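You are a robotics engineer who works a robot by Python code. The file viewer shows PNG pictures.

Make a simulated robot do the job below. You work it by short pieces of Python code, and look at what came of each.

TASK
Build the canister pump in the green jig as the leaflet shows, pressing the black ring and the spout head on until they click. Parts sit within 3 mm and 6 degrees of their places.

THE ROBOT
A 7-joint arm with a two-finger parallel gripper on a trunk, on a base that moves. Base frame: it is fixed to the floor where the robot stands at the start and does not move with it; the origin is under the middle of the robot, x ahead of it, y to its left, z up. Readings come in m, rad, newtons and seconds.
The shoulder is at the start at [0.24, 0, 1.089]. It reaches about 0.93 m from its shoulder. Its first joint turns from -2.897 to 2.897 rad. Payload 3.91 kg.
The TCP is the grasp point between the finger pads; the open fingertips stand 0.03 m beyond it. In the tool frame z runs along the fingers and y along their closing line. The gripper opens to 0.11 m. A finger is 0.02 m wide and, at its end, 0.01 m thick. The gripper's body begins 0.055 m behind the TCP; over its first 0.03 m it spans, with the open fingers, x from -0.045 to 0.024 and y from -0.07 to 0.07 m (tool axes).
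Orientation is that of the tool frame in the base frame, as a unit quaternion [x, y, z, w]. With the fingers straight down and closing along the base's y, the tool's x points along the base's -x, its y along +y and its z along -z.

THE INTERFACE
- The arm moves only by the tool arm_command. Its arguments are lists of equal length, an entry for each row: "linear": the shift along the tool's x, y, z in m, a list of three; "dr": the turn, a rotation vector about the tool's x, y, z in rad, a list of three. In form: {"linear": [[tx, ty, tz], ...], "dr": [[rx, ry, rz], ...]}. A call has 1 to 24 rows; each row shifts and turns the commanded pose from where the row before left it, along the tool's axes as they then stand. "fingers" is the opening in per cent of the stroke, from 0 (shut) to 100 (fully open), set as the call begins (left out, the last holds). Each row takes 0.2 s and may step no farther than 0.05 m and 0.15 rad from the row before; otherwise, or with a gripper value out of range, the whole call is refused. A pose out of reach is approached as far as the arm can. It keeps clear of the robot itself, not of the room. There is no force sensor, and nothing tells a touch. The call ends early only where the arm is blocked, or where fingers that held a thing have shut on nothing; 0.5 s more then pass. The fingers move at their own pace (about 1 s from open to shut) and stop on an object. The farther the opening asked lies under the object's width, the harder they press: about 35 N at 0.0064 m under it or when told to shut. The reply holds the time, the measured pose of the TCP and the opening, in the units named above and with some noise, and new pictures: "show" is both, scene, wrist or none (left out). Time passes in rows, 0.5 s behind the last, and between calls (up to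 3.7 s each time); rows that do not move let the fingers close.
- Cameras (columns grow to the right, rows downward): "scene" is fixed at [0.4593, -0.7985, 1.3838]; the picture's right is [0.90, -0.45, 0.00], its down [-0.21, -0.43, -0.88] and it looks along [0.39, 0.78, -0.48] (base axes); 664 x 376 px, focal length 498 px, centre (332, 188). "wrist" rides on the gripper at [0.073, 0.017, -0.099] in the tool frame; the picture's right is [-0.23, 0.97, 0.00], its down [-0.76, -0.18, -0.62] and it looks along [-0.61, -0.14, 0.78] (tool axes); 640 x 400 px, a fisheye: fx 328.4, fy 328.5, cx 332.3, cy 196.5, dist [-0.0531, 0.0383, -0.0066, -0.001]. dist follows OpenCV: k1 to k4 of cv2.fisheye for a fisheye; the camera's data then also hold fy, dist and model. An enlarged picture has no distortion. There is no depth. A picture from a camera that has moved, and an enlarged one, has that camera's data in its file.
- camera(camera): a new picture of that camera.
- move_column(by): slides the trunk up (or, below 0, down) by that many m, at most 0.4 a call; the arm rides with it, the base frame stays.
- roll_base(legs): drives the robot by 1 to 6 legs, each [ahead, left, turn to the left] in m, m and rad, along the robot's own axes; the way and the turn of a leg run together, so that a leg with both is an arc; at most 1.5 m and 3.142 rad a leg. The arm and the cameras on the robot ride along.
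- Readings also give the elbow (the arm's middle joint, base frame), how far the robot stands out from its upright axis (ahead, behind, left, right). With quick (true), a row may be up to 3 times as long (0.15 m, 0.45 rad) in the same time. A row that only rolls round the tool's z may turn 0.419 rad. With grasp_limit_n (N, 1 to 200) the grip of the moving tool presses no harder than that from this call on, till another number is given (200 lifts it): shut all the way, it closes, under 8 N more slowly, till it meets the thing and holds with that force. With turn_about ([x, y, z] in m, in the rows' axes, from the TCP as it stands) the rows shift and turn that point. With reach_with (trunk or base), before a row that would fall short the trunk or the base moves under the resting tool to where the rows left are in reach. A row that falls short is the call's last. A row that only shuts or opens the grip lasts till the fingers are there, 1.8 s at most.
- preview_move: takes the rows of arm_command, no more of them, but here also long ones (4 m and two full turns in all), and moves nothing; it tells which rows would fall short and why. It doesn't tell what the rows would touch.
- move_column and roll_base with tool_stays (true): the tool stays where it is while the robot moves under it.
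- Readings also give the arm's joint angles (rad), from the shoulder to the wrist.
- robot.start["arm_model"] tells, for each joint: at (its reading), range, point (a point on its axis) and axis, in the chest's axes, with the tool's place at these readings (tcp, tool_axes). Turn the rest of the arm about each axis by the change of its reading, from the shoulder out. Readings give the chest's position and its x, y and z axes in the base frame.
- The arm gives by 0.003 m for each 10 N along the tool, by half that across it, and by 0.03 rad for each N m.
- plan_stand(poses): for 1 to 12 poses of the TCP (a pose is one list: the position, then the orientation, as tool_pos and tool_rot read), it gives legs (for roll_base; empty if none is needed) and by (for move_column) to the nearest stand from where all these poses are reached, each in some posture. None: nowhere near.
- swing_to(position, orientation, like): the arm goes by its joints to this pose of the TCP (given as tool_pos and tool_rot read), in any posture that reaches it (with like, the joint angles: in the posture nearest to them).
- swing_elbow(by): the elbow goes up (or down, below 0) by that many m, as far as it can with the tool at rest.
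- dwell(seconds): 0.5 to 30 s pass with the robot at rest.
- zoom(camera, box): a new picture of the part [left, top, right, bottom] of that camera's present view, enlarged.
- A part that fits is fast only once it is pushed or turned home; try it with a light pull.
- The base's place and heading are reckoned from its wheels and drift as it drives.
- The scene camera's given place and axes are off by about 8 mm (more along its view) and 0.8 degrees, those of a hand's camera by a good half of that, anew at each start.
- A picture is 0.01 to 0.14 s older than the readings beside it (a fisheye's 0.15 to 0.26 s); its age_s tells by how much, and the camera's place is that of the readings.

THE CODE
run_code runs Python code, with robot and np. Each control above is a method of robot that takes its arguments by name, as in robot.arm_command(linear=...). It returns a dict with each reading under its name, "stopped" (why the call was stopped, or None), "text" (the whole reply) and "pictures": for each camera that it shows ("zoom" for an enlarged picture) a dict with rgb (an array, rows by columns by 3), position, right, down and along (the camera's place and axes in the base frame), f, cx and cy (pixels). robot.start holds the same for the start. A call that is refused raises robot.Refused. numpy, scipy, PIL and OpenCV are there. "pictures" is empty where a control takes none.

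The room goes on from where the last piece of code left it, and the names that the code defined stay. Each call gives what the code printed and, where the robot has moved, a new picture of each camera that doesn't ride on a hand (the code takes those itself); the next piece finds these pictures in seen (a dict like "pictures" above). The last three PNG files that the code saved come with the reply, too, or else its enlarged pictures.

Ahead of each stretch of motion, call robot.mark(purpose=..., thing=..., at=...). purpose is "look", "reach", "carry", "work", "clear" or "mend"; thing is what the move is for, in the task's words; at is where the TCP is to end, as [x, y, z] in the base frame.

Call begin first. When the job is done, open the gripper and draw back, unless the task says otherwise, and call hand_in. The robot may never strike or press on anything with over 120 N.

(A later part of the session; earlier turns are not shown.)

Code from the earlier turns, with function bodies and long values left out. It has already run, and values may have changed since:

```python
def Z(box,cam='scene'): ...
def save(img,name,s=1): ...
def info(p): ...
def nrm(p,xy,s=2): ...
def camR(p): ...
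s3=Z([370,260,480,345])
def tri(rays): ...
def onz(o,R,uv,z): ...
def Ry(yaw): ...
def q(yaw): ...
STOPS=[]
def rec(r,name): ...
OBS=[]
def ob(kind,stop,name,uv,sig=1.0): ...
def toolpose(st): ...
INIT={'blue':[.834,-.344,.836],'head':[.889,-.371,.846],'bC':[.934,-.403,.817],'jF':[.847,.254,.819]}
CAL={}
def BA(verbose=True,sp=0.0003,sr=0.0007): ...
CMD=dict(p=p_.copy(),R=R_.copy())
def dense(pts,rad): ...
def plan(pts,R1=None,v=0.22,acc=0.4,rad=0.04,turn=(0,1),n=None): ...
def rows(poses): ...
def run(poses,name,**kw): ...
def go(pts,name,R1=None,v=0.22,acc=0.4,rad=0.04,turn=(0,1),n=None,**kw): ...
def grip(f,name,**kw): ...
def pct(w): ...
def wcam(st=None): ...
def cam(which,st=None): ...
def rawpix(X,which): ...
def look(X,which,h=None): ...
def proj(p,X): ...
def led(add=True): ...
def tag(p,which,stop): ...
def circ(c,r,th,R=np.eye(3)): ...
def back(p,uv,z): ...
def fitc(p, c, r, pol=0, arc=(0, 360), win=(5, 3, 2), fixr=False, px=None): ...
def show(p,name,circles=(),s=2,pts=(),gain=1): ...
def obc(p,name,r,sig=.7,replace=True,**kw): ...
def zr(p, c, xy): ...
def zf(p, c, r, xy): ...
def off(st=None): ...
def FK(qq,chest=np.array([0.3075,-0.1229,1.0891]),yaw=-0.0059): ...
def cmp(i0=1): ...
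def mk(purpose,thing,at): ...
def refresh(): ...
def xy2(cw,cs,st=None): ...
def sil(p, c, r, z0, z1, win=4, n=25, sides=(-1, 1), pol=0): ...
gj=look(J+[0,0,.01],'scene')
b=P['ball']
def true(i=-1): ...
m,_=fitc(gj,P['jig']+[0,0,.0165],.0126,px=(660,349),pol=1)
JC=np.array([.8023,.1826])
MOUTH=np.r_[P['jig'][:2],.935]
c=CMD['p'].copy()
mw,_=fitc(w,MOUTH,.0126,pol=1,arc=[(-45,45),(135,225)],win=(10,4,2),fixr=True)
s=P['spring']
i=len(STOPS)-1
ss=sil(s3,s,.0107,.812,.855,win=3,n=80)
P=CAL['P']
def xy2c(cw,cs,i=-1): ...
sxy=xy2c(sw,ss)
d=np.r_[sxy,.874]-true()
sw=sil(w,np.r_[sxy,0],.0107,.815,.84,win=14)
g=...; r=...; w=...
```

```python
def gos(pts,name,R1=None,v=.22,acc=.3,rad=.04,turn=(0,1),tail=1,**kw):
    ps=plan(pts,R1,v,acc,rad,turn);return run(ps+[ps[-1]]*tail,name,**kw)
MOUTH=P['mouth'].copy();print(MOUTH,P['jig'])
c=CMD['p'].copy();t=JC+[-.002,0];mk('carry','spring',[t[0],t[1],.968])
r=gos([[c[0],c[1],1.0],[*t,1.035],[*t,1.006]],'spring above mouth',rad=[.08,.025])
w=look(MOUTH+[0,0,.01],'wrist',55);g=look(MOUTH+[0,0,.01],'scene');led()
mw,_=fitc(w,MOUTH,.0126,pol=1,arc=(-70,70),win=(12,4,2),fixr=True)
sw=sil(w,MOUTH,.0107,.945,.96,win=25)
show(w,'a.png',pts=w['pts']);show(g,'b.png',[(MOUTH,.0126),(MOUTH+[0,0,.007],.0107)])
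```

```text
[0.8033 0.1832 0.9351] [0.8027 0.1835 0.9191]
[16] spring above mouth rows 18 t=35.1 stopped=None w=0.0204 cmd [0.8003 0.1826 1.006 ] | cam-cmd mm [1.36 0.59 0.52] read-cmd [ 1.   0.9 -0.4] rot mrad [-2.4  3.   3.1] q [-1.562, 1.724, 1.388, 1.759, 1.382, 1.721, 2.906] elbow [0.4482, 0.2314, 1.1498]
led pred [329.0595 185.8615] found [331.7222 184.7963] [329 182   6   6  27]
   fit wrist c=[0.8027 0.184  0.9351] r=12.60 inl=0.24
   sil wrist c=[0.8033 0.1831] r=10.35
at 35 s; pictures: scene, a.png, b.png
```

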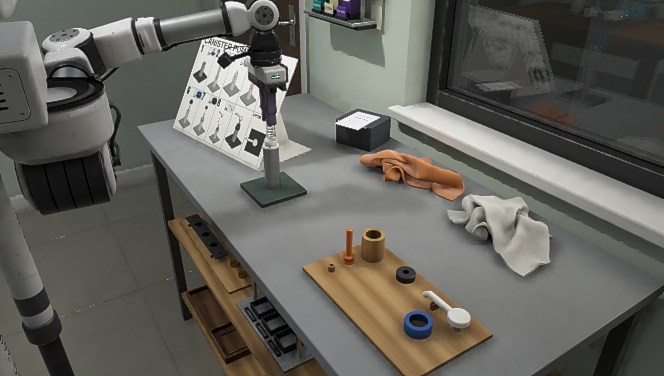

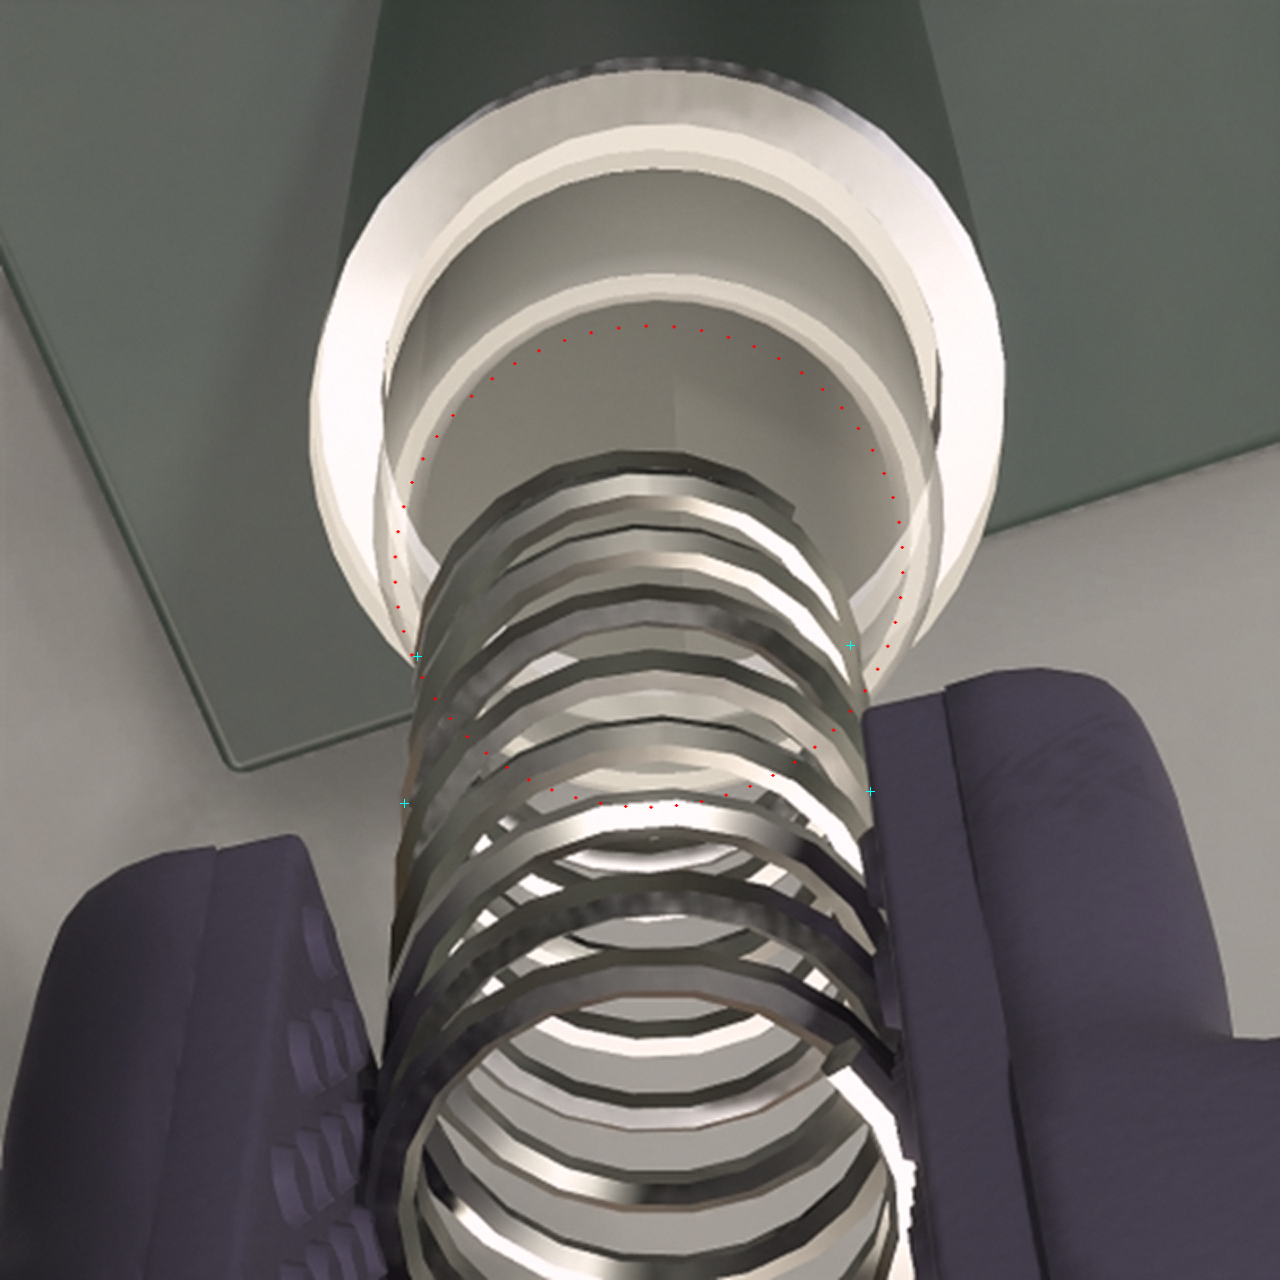

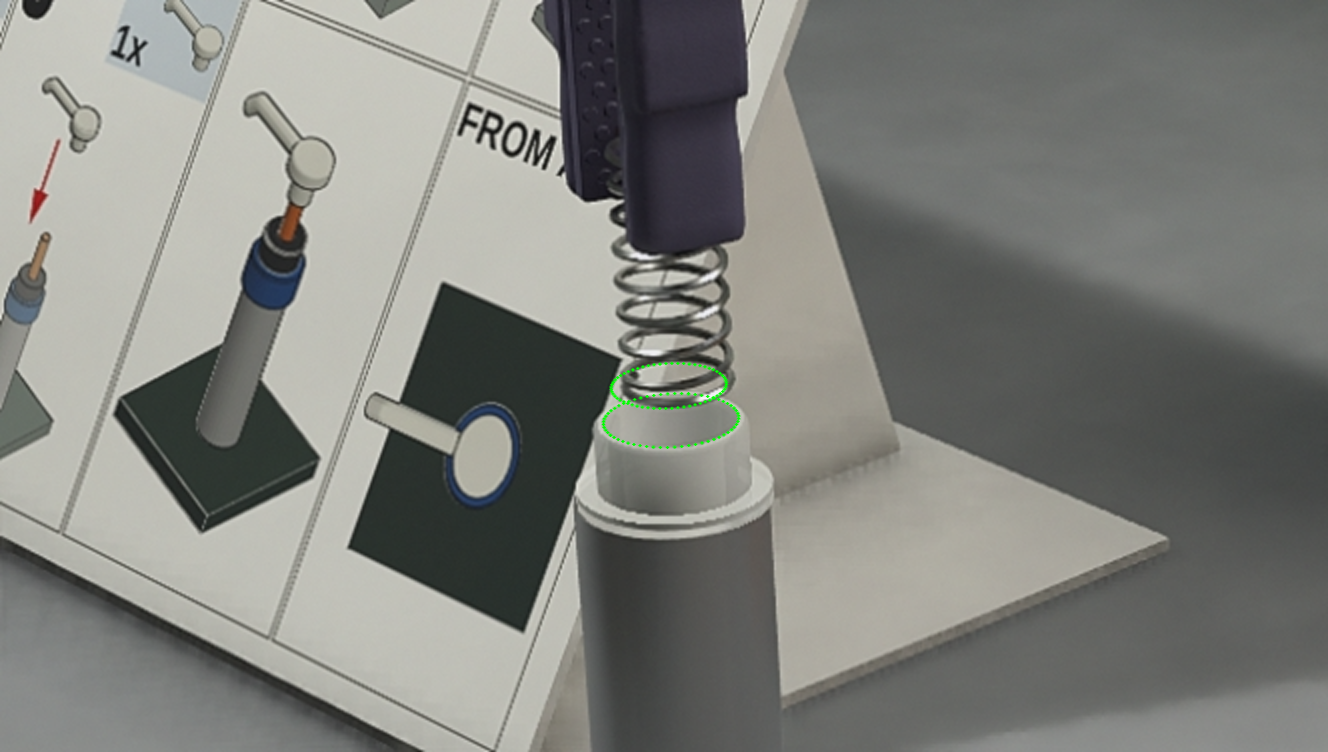

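```python
refresh()
w=look(MOUTH+[0,0,.01],'wrist',55);g=look(MOUTH+[0,0,.01],'scene')
mw,_=fitc(w,MOUTH,.0126,pol=1,arc=(-75,75),px=(658,548),win=(8,4,2))
fw,_=fitc(w,MOUTH-[0,0,.0128],.0185,pol=-1,arc=(-100,100),px=(657,410),win=(8,4,2))
def az(p,*xys):
    o,R=cam(p['which'],STOPS[p['stop']]);ds=[R@np.r_[nrm(p,xy),1] for xy in xys];d=sum(x[:2]/np.linalg.norm(x[:2]) for x in ds);d/=np.linalg.norm(d)
    return o[:2]+d*np.linalg.norm(MOUTH[:2]-o[:2])
sw=az(w,(414,680),(862,675));ss=az(g,(621,386),(735,382))
print(xy2(mw,m),xy2(fw,m),xy2(sw,ss),(xy2(sw,ss)-xy2(fw,m))*1000)
show(w,'a.png',[(np.r_[xy2(sw,ss),.9425],.0107)]);show(g,'b.png',[(np.r_[xy2(sw,ss),.942],.0107)])
```

```text
settle [0. 0. 0.]
   fit wrist c=[0.8009 0.1845 0.9351] r=12.07 inl=0.70
   fit wrist c=[0.7995 0.1856 0.9223] r=17.79 inl=0.63
[0.8036 0.184 ] [0.8039 0.1848] [0.805  0.1828] [ 1.1331 -1.9255]
at 35 s; pictures: a.png, b.png
```

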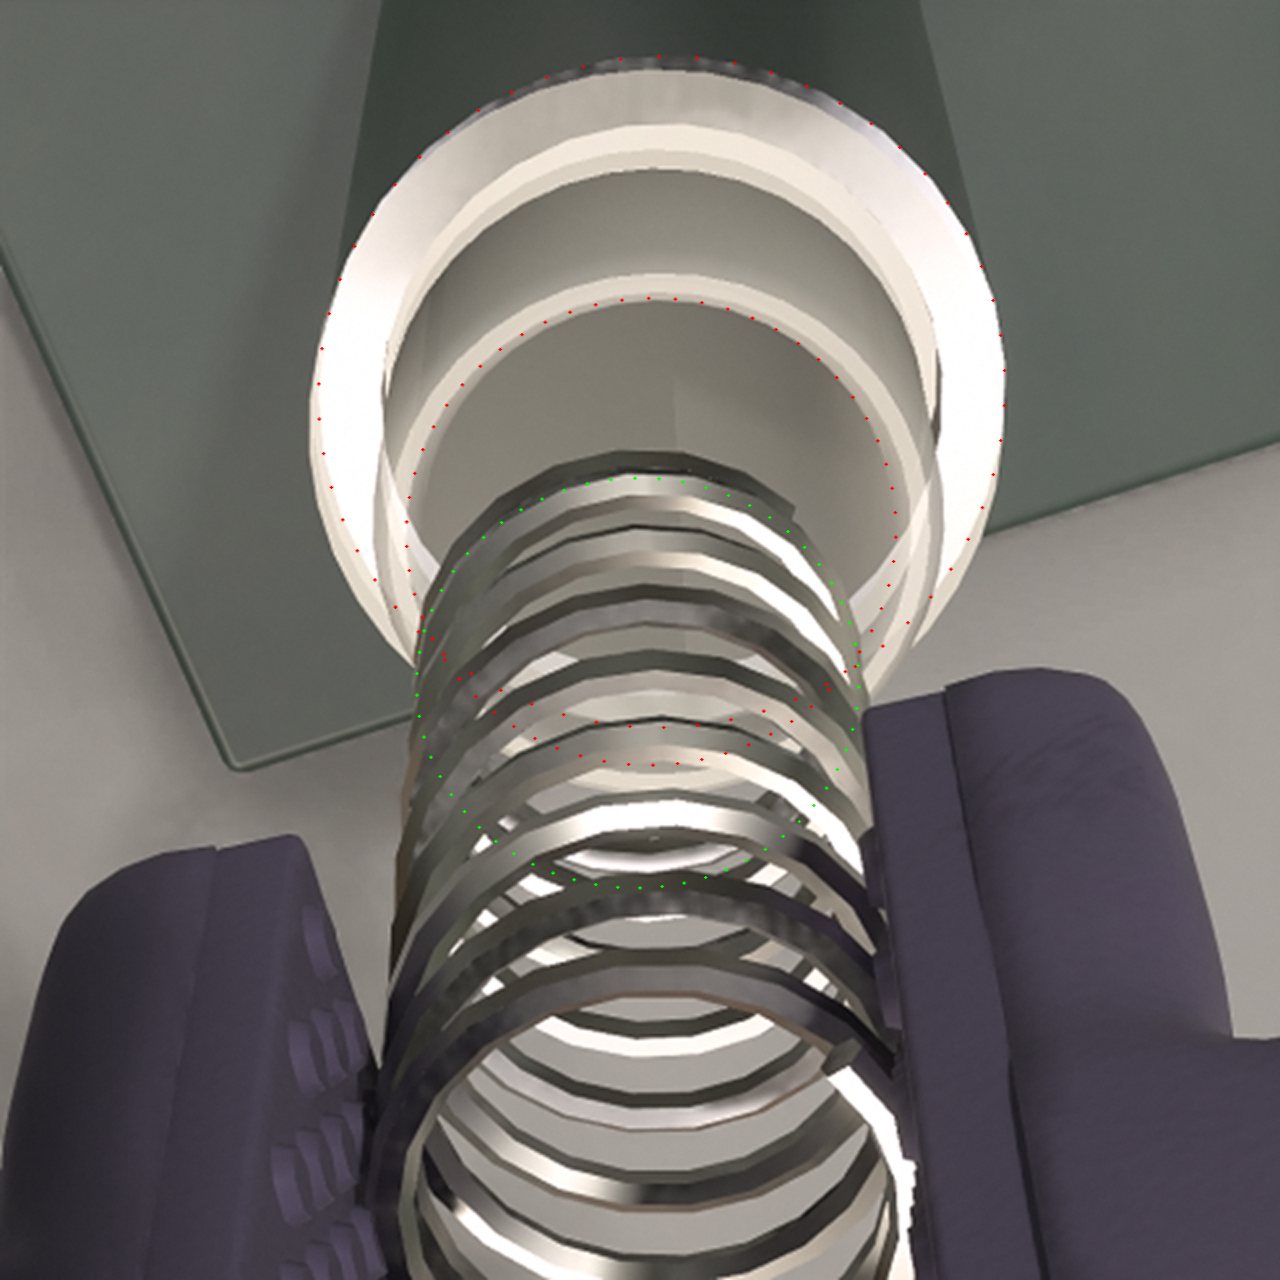

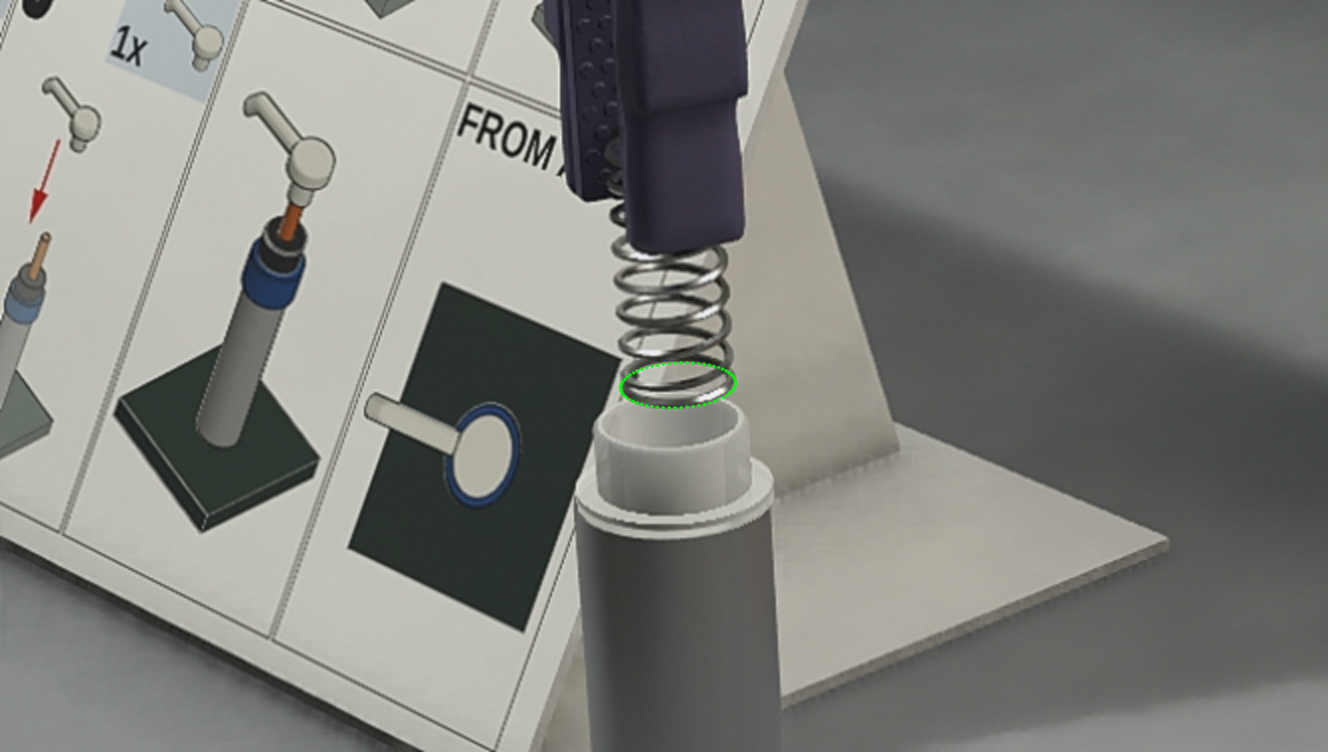

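```python
c=CMD['p']+[-.0013,.0016,0]
ps=[(np.r_[c[:2],z],CMD['R']) for z in (1.0045,1.002,.998,.992,.984,.976,.970,.9672)]
r=run(ps,'spring in')
w=look(MOUTH+[0,0,.005],'wrist',65);g=look(MOUTH+[0,0,.01],'scene');led()
show(w,'a.png');show(g,'b.png')
```

```text
[17] spring in rows 8 t=37.0 stopped=None w=0.0204 cmd [0.799  0.1842 0.9672] | cam-cmd mm [ 0.61  0.57 -0.71] read-cmd [0.7 1.5 0.6] rot mrad [-0.2  1.5  3.9] q [-1.576, 1.676, 1.443, 1.791, 1.44, 1.674, 2.902] elbow [0.4449, 0.2344, 1.1315]
led pred [334.7276 186.286 ] found [335.4091 184.5909] [333 182   5   5  22]
at 37 s; pictures: scene, a.png, b.png
```

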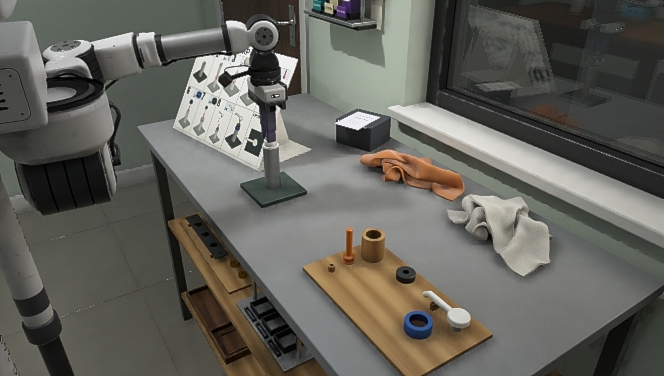

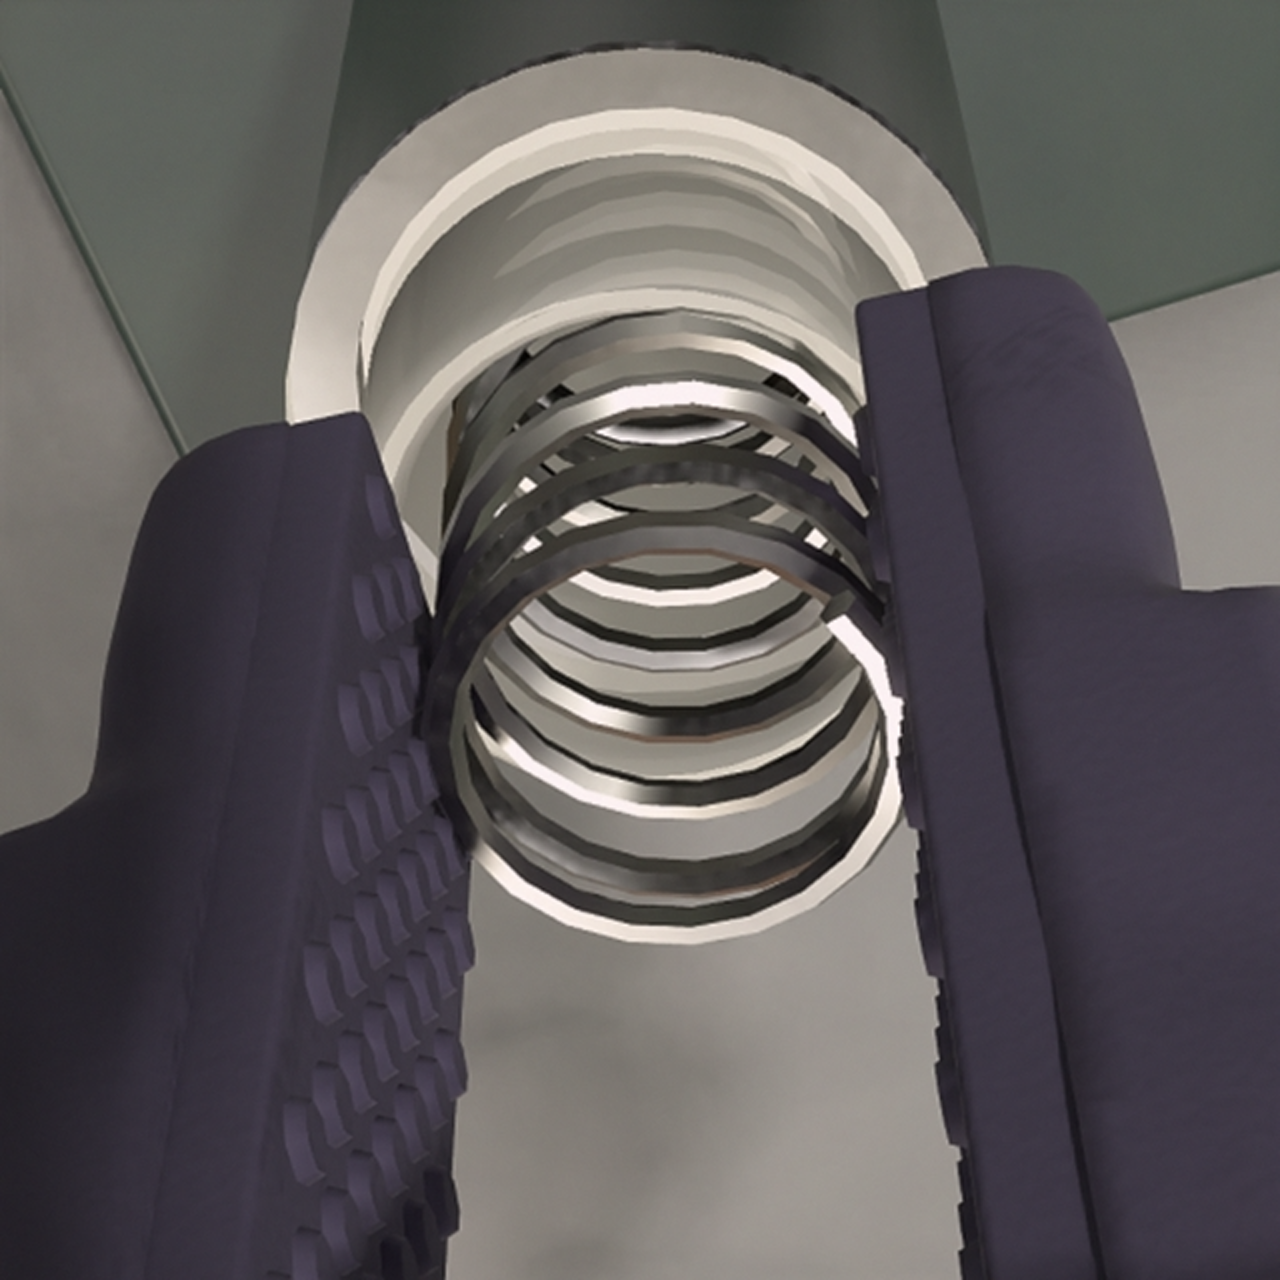

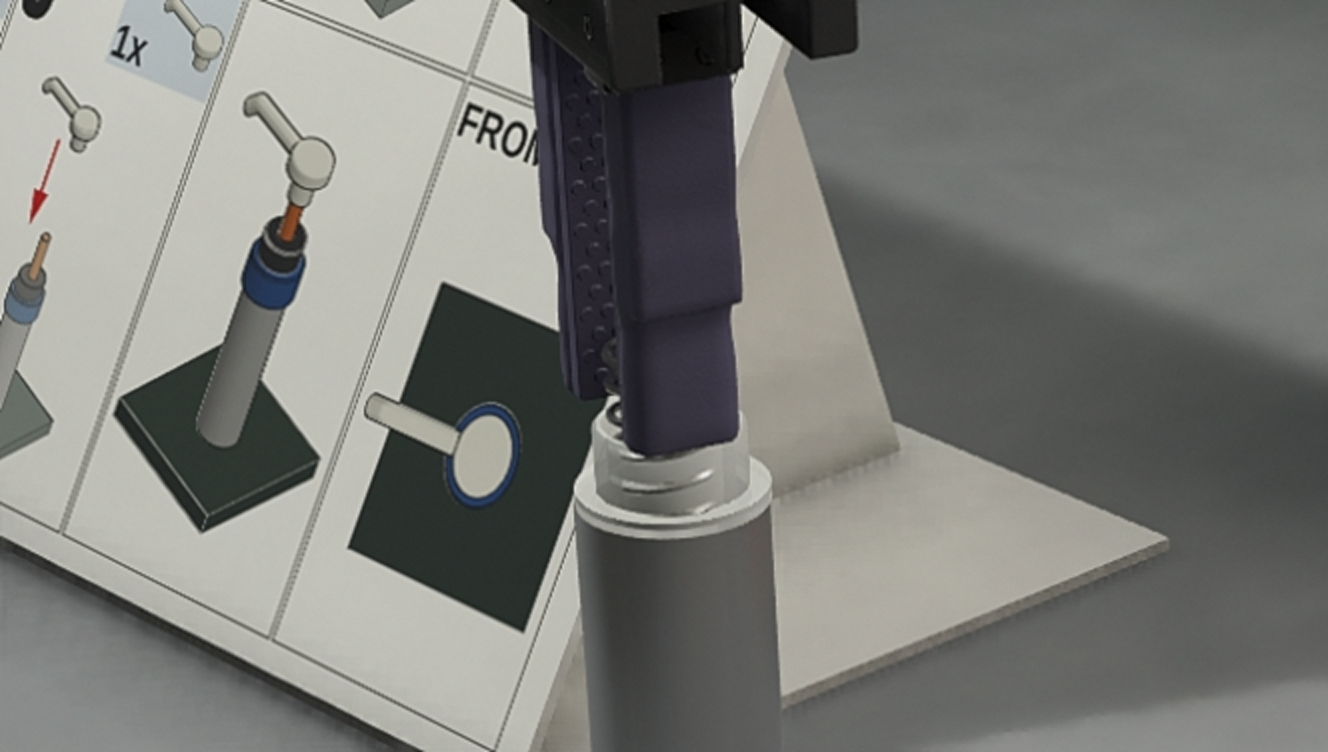

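```python
c=CMD['p'].copy();mk('clear','spring',[c[0],c[1],.985])
r=grip(pct(.031),'release spring')
w=look(MOUTH,'wrist',60);g=look(MOUTH,'scene');show(w,'a.png',s=1)
s=P['pist'];mk('reach','piston',[s[0],s[1],.894]);t=s[:2]+[-.001,0]
r=gos([[c[0],c[1],1.0],[*t,.975],[*t,.922]],'above piston',rad=[.02,.04],v=.25,acc=.35)
w=look(s-[0,0,.015],'wrist',70);g=look(s-[0,0,.02],'scene');led()
obc(w,'pist',.005,win=(14,4,2));obc(look(P['black'],'wrist'),'black',.0064,win=(12,4,2))
ss=sil(g,s,.0059,.835,.865);sw=sil(w,s,.0059,.84,.875,win=14)
show(w,'b.png',pts=w['pts']);show(g,'c.png',pts=g['pts'])
BA(False,sp=.0008,sr=.001);P=CAL['P'];sxy=xy2c(sw,ss);print(sxy,P['pist'],true(),CAL['st'][len(STOPS)-1]*1000)
```

```text
[18] release spring rows 1 t=37.8 stopped=None w=0.0306 cmd [0.799  0.1842 0.9672] | cam-cmd mm [ 0.63  0.57 -0.7 ] read-cmd [0.7 1.5 0.6] rot mrad [-0.2  1.4  3.9] q [-1.576, 1.676, 1.443, 1.791, 1.44, 1.674, 2.902] elbow [0.4449, 0.2344, 1.1315]
[19] above piston rows 13 t=40.7 stopped=None w=0.0306 cmd [ 0.8247 -0.1496  0.922 ] | cam-cmd mm [ 0.96 -0.29 -0.6 ] read-cmd [-0.9 -0.1  0. ] rot mrad [-2.6  2.   3.3] q [-1.0, 1.719, 1.552, 2.101, 1.431, 1.513, 2.033] elbow [0.632, 0.1575, 1.1415]
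led pred [330.99   190.4076] found [331. 192.] [328 189   6   6  32]
pist   fit wrist c=[ 0.826  -0.149   0.8823] r=4.98 inl=0.92
black   fit wrist c=[ 0.8941 -0.2373  0.8219] r=6.48 inl=0.56
   sil scene c=[ 0.8256 -0.1496] r=5.85
   sil wrist c=[ 0.8258 -0.149 ] r=5.98
[ 0.8256 -0.1495] [ 0.8257 -0.1495  0.8822] [ 0.8253 -0.1505  0.9213] [-0.3321 -0.5531 -0.1171 -0.0352 -0.2088  0.0144]
at 41 s; pictures: scene, a.png, b.png, c.png
```

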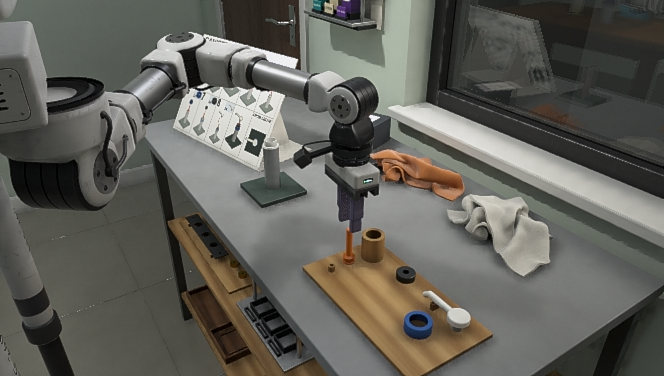

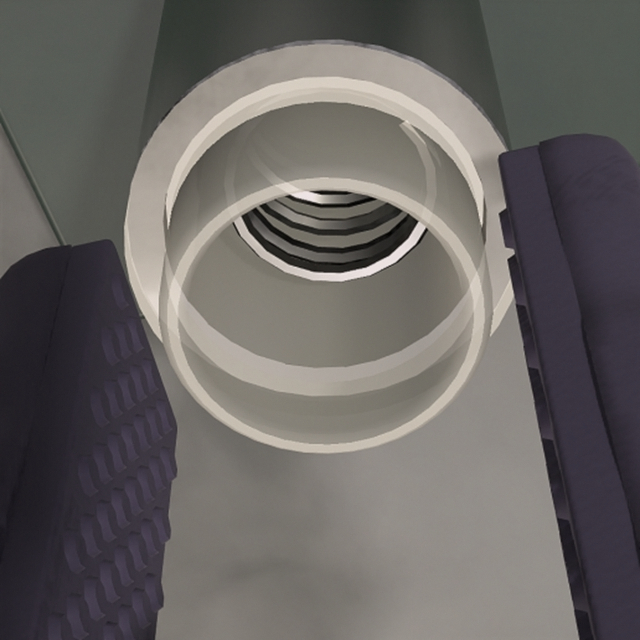

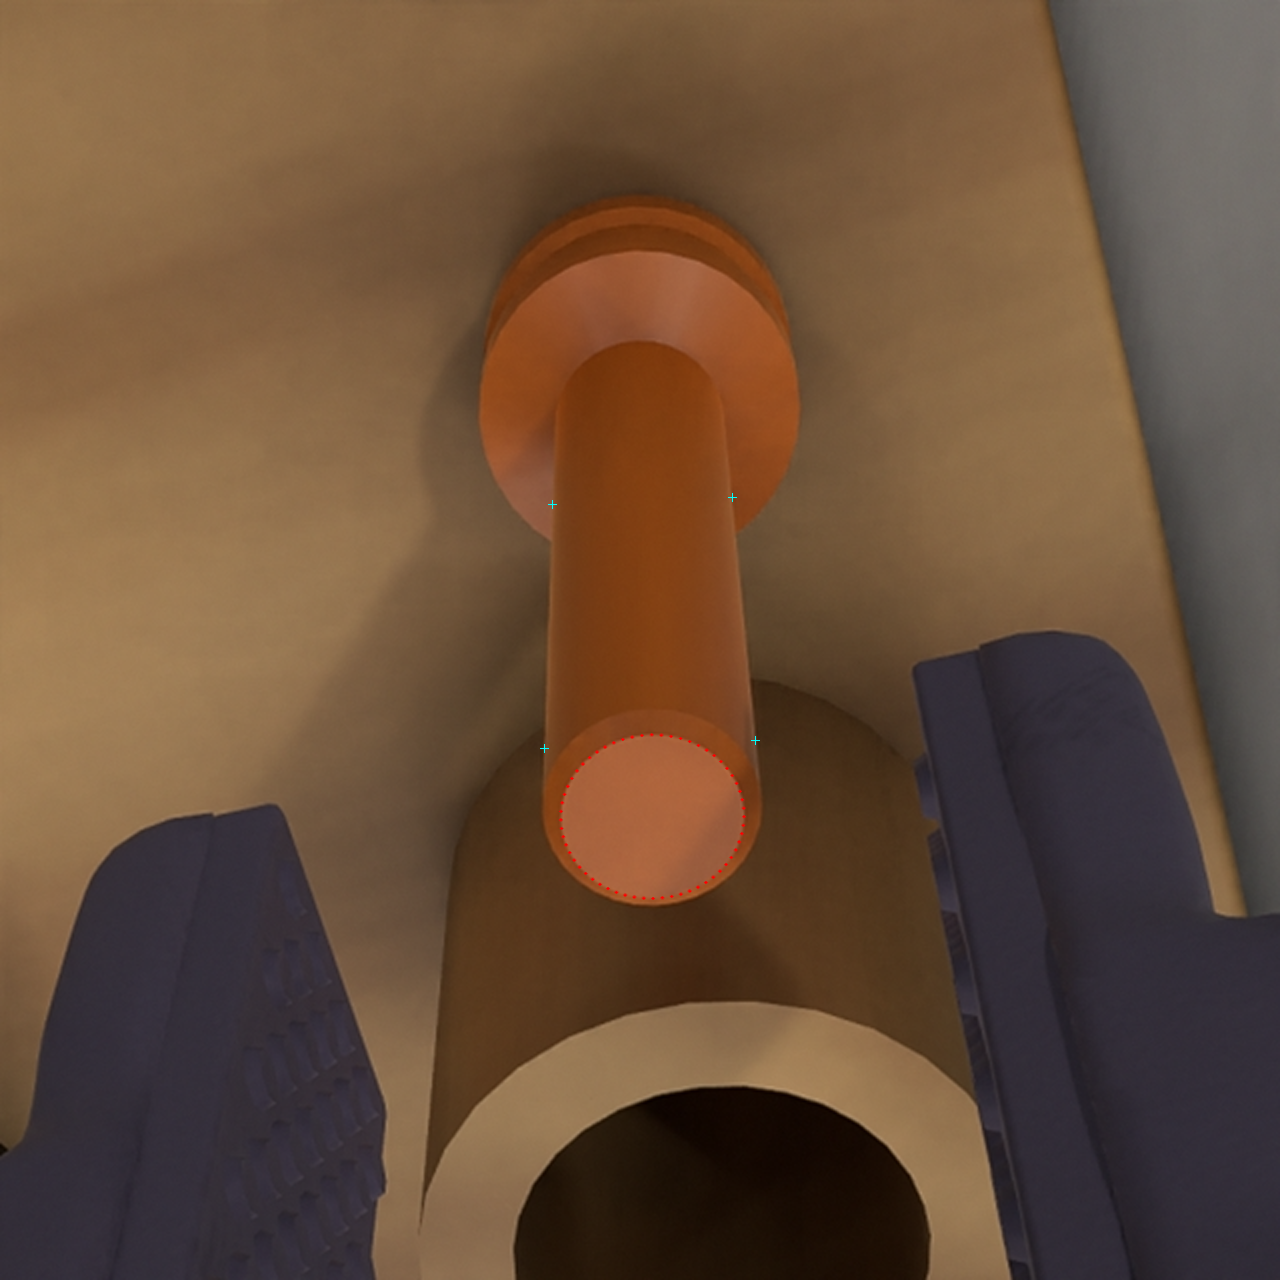

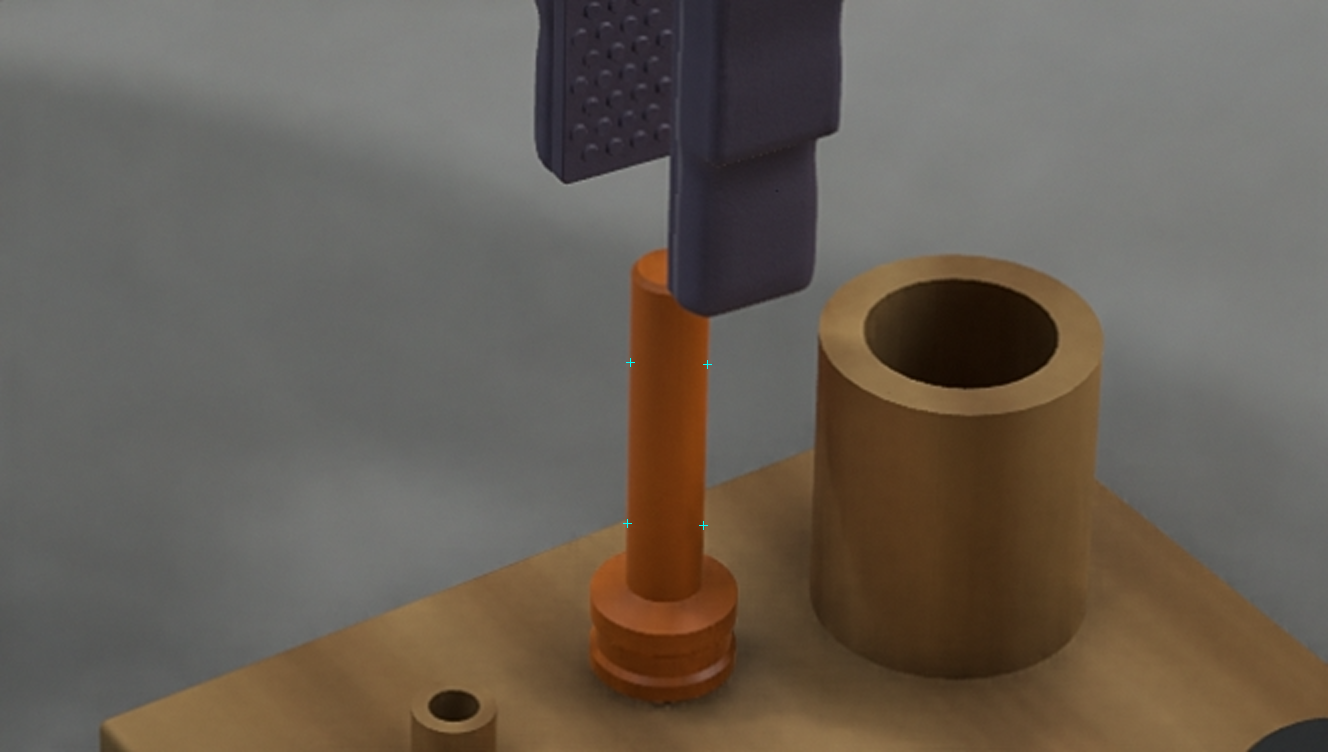

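```python
d=np.r_[sxy,.8935]-true();print(d)
r=gos([CMD['p']+d*[1,.8,1]],'at piston',acc=.15,tail=0,fingers=pct(.024))
w=look(s-[0,0,.01],'wrist',60);sw=sil(w,np.r_[toolpose(STOPS[-1])[0][:2],0],.0059,.85,.875,win=20);rel=sw-toolpose(STOPS[-1])[0][:2];print('rel',rel*1000);show(w,'a.png',s=1,pts=w['pts'])
if abs(rel[1])<.0013:
    r=grip(0,'grip piston',grasp_limit_n=15)
    w=look(s-[0,0,.01],'wrist',60);g=look(s-[0,0,.02],'scene');show(w,'b.png',s=1);show(g,'c.png');led()
```

```text
[ 0.0003  0.0009 -0.0278]
[20] at piston rows 5 t=42.3 stopped=None w=0.0235 cmd [ 0.825  -0.1489  0.8942] | cam-cmd mm [ 1.59 -0.26  0.3 ] read-cmd [0.1 0.8 1.6] rot mrad [-0.2  1.2  4. ] q [-0.997, 1.686, 1.611, 2.101, 1.487, 1.48, 2.033] elbow [0.6317, 0.1572, 1.1277]
   sil wrist c=[ 0.8265 -0.1496] r=6.07
rel [-0.101  -0.4881]
[21] grip piston rows 1 t=43.7 stopped=None w=0.0108 cmd [ 0.825  -0.1489  0.8942] | cam-cmd mm [ 1.61 -0.14  0.41] read-cmd [0.1 0.9 1.7] rot mrad [-0.1  1.   4.1] q [-0.997, 1.686, 1.609, 2.101, 1.487, 1.48, 2.033] elbow [0.6317, 0.1572, 1.1277]
led pred [329.5186 185.623 ] found [328.2879 187.2273] [325 184   7   7  33]
at 44 s; pictures: scene, a.png, b.png, c.png
```

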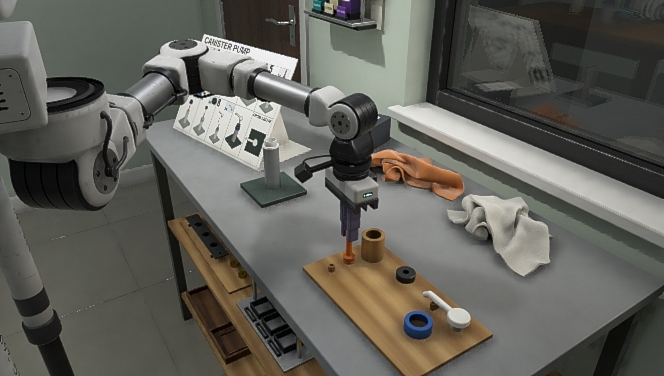

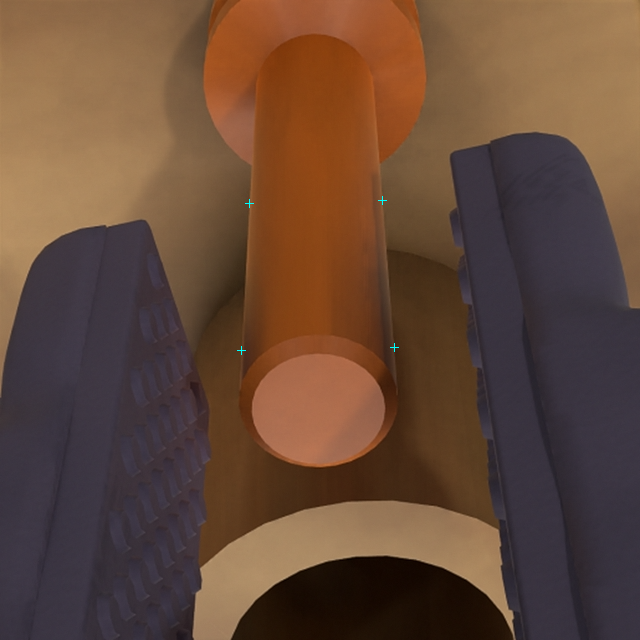

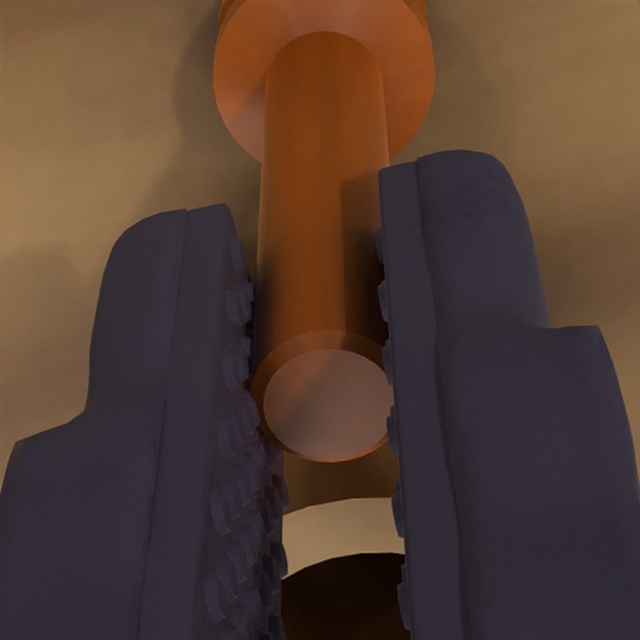

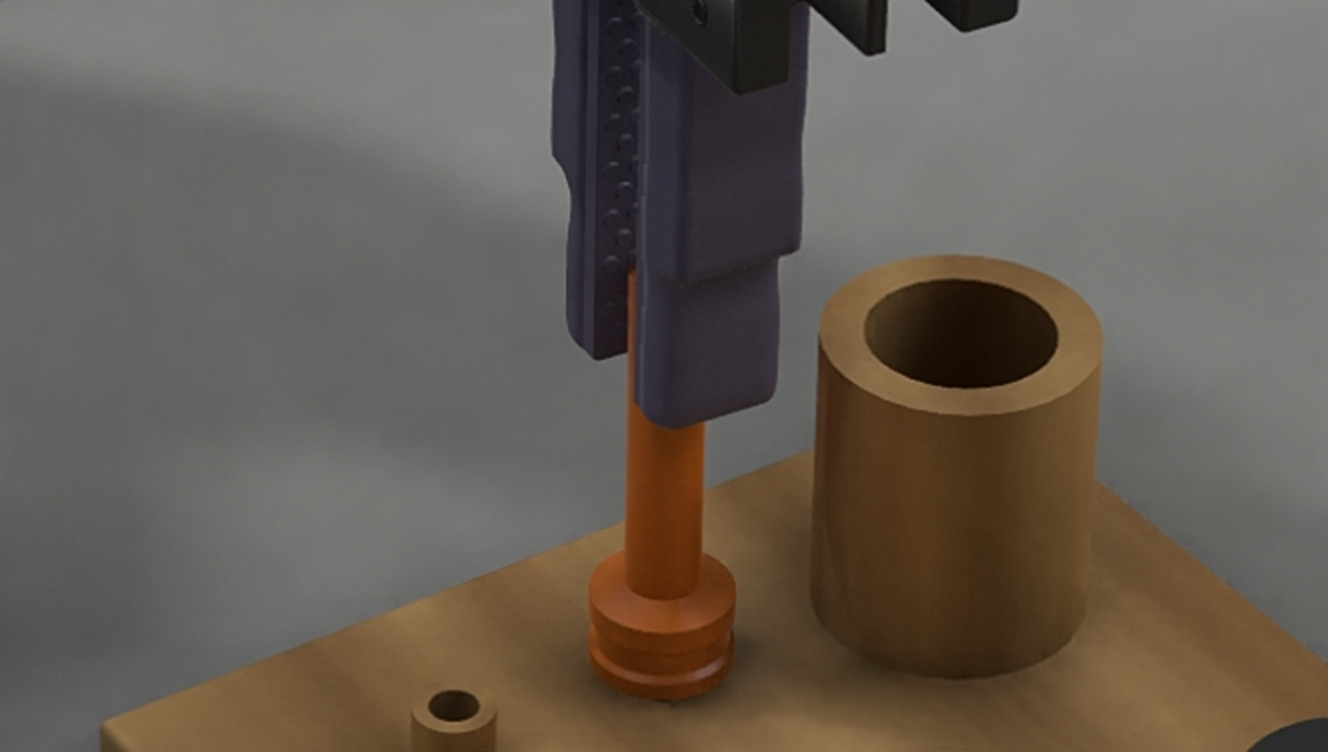

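```python
JC=np.array([.8027,.1832]);MOUTH=P['mouth'].copy()
c=CMD['p'].copy();t=JC;mk('carry','piston',[t[0],t[1],.989])
r=gos([[c[0],c[1],.99],[t[0]+.005,t[1]-.09,1.052],[*t,1.052],[*t,1.026]],'piston above mouth',rad=[.07,.1,.022])
w=look(MOUTH+[0,0,.005],'wrist',55);g=look(MOUTH+[0,0,.02],'scene');led()
jw=sil(w,MOUTH,.0183,.88,.91,win=20)
pw=sil(w,MOUTH,.006,.965,.99,win=20);psn=sil(g,MOUTH,.006,.965,.99,win=6)
ns=sil(g,MOUTH,.0144,.926,.932,win=3)
print(xy2(jw,ns),xy2(pw,psn),(xy2(pw,psn)-xy2(jw,ns))*1000)
show(w,'a.png',pts=w['pts']);show(g,'b.png',pts=g['pts'])
```

```text
[22] piston above mouth rows 15 t=46.9 stopped=None w=0.0108 cmd [0.8027 0.1832 1.026 ] | cam-cmd mm [ 1.75  2.06 -0.51] read-cmd [0.6 1.7 0.4] rot mrad [-0.7  3.1  3.2] q [-1.545, 1.721, 1.333, 1.724, 1.381, 1.782, 2.911] elbow [0.4563, 0.2286, 1.1512]
led pred [331.9886 187.7277] found [330.0926 185.7593] [327 183   6   6  27]
   sil wrist c=[0.8034 0.1843] r=18.29
   sil edge at window end
   sil wrist c=[0.8035 0.1846] r=5.39
   sil scene c=[0.8028 0.1834] r=5.92
   sil scene c=[0.8028 0.1834] r=14.51
[0.8032 0.1844] [0.8032 0.1847] [0.0409 0.3265]
at 47 s; pictures: scene, a.png, b.png
```

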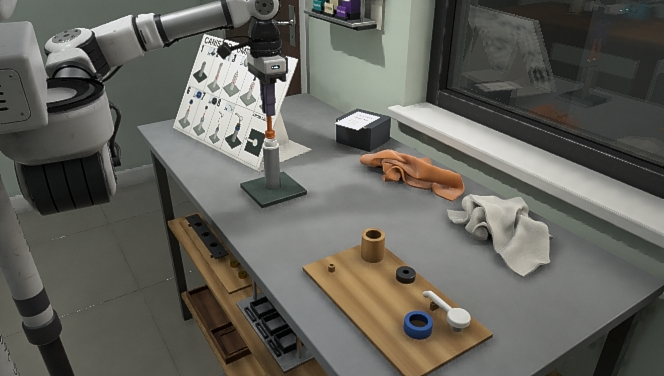

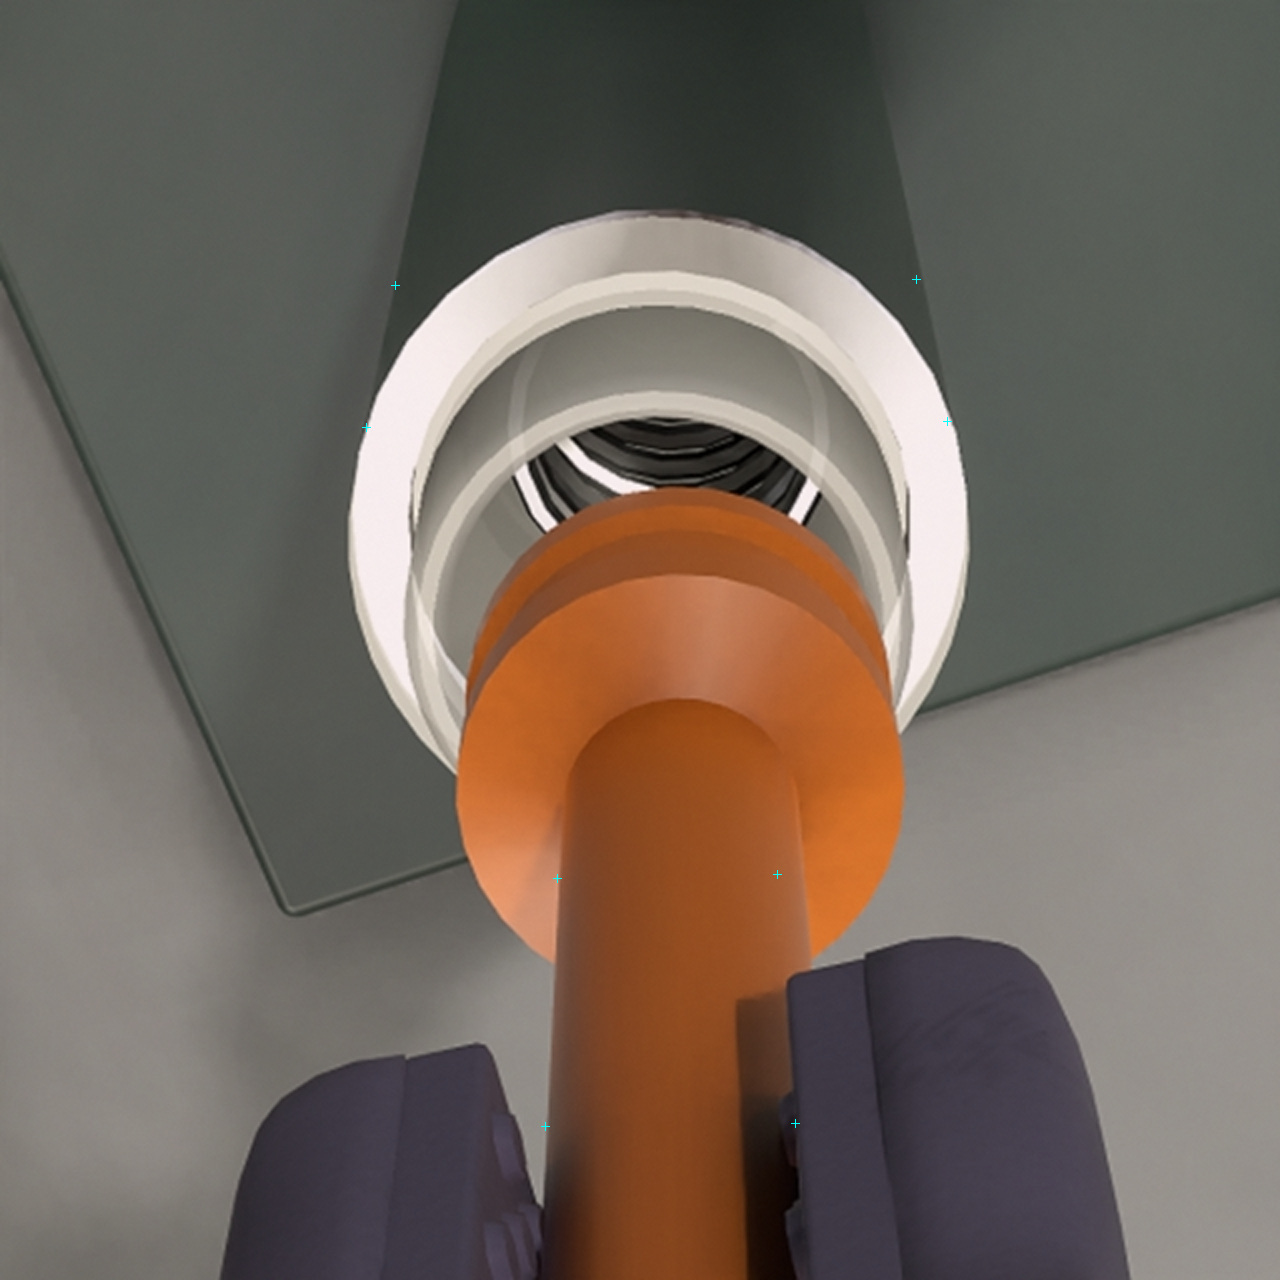

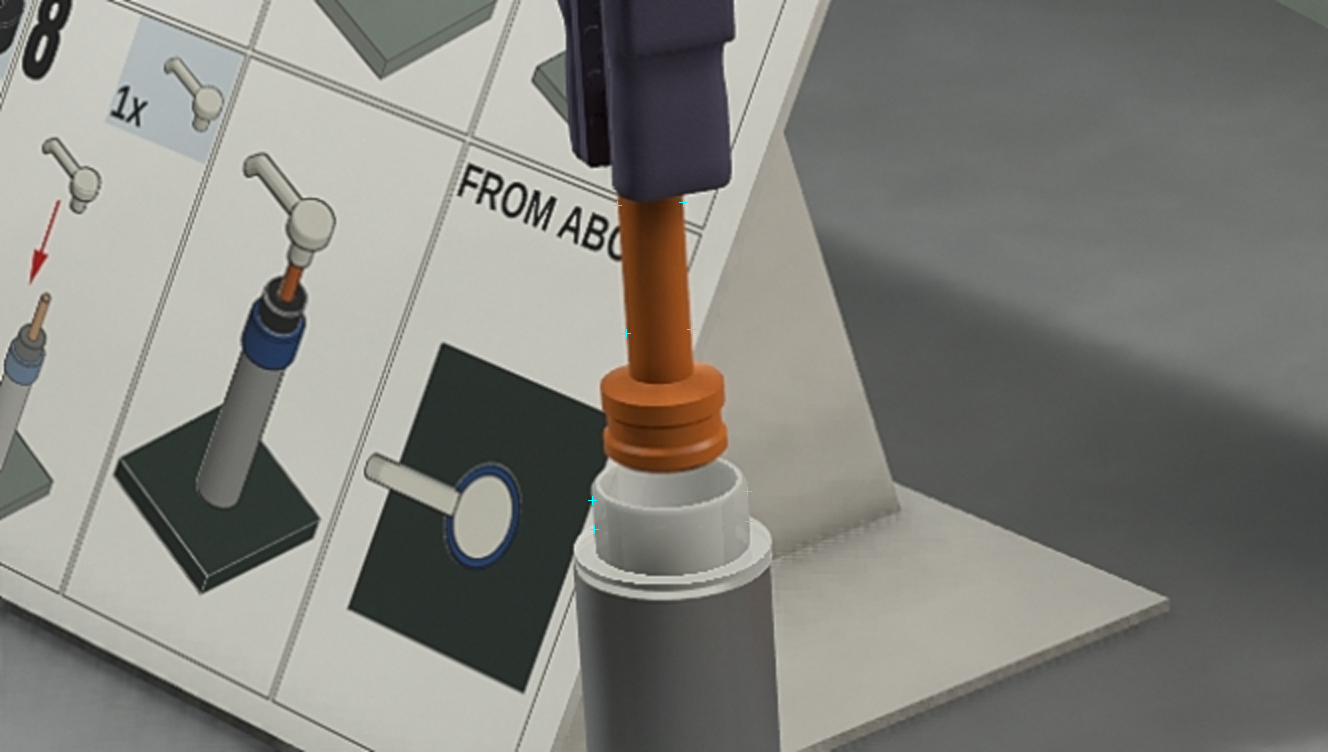

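```python
refresh()
w=look(MOUTH+[0,0,.005],'wrist',55)
hw,_=fitc(w,[0,0,.955],.0115,px=(680,790),arc=(-130,130),win=(8,4,2))
fw=az(w,(349,555),(969,550));nw=az(w,(404,640),(914,635))
print(xy2(fw,ns),xy2(nw,ns),xy2(hw,psn),(xy2(hw,psn)-xy2(fw,ns))*1000)
print('spring top',zr(w,np.r_[xy2(fw,ns),0],(509,425)),zr(w,np.r_[xy2(fw,ns),0],(829,420)))
print('piston bottom',zf(g,MOUTH,.0105,(667,472)))
show(w,'a.png',[(np.r_[xy2(fw,ns)+[0,.0008],z],.0107) for z in (.9,)])
```

```text
settle [0. 0. 0.]
   fit wrist c=[0.8034 0.1854 0.955 ] r=11.42 inl=0.91
[0.8032 0.1844] [0.8032 0.1844] [0.8034 0.1853] [0.2631 0.9557]
spring top (np.float64(0.8996), 9.57) (np.float64(0.9007), -11.03)
piston bottom 0.9413
at 47 s; pictures: a.png
```

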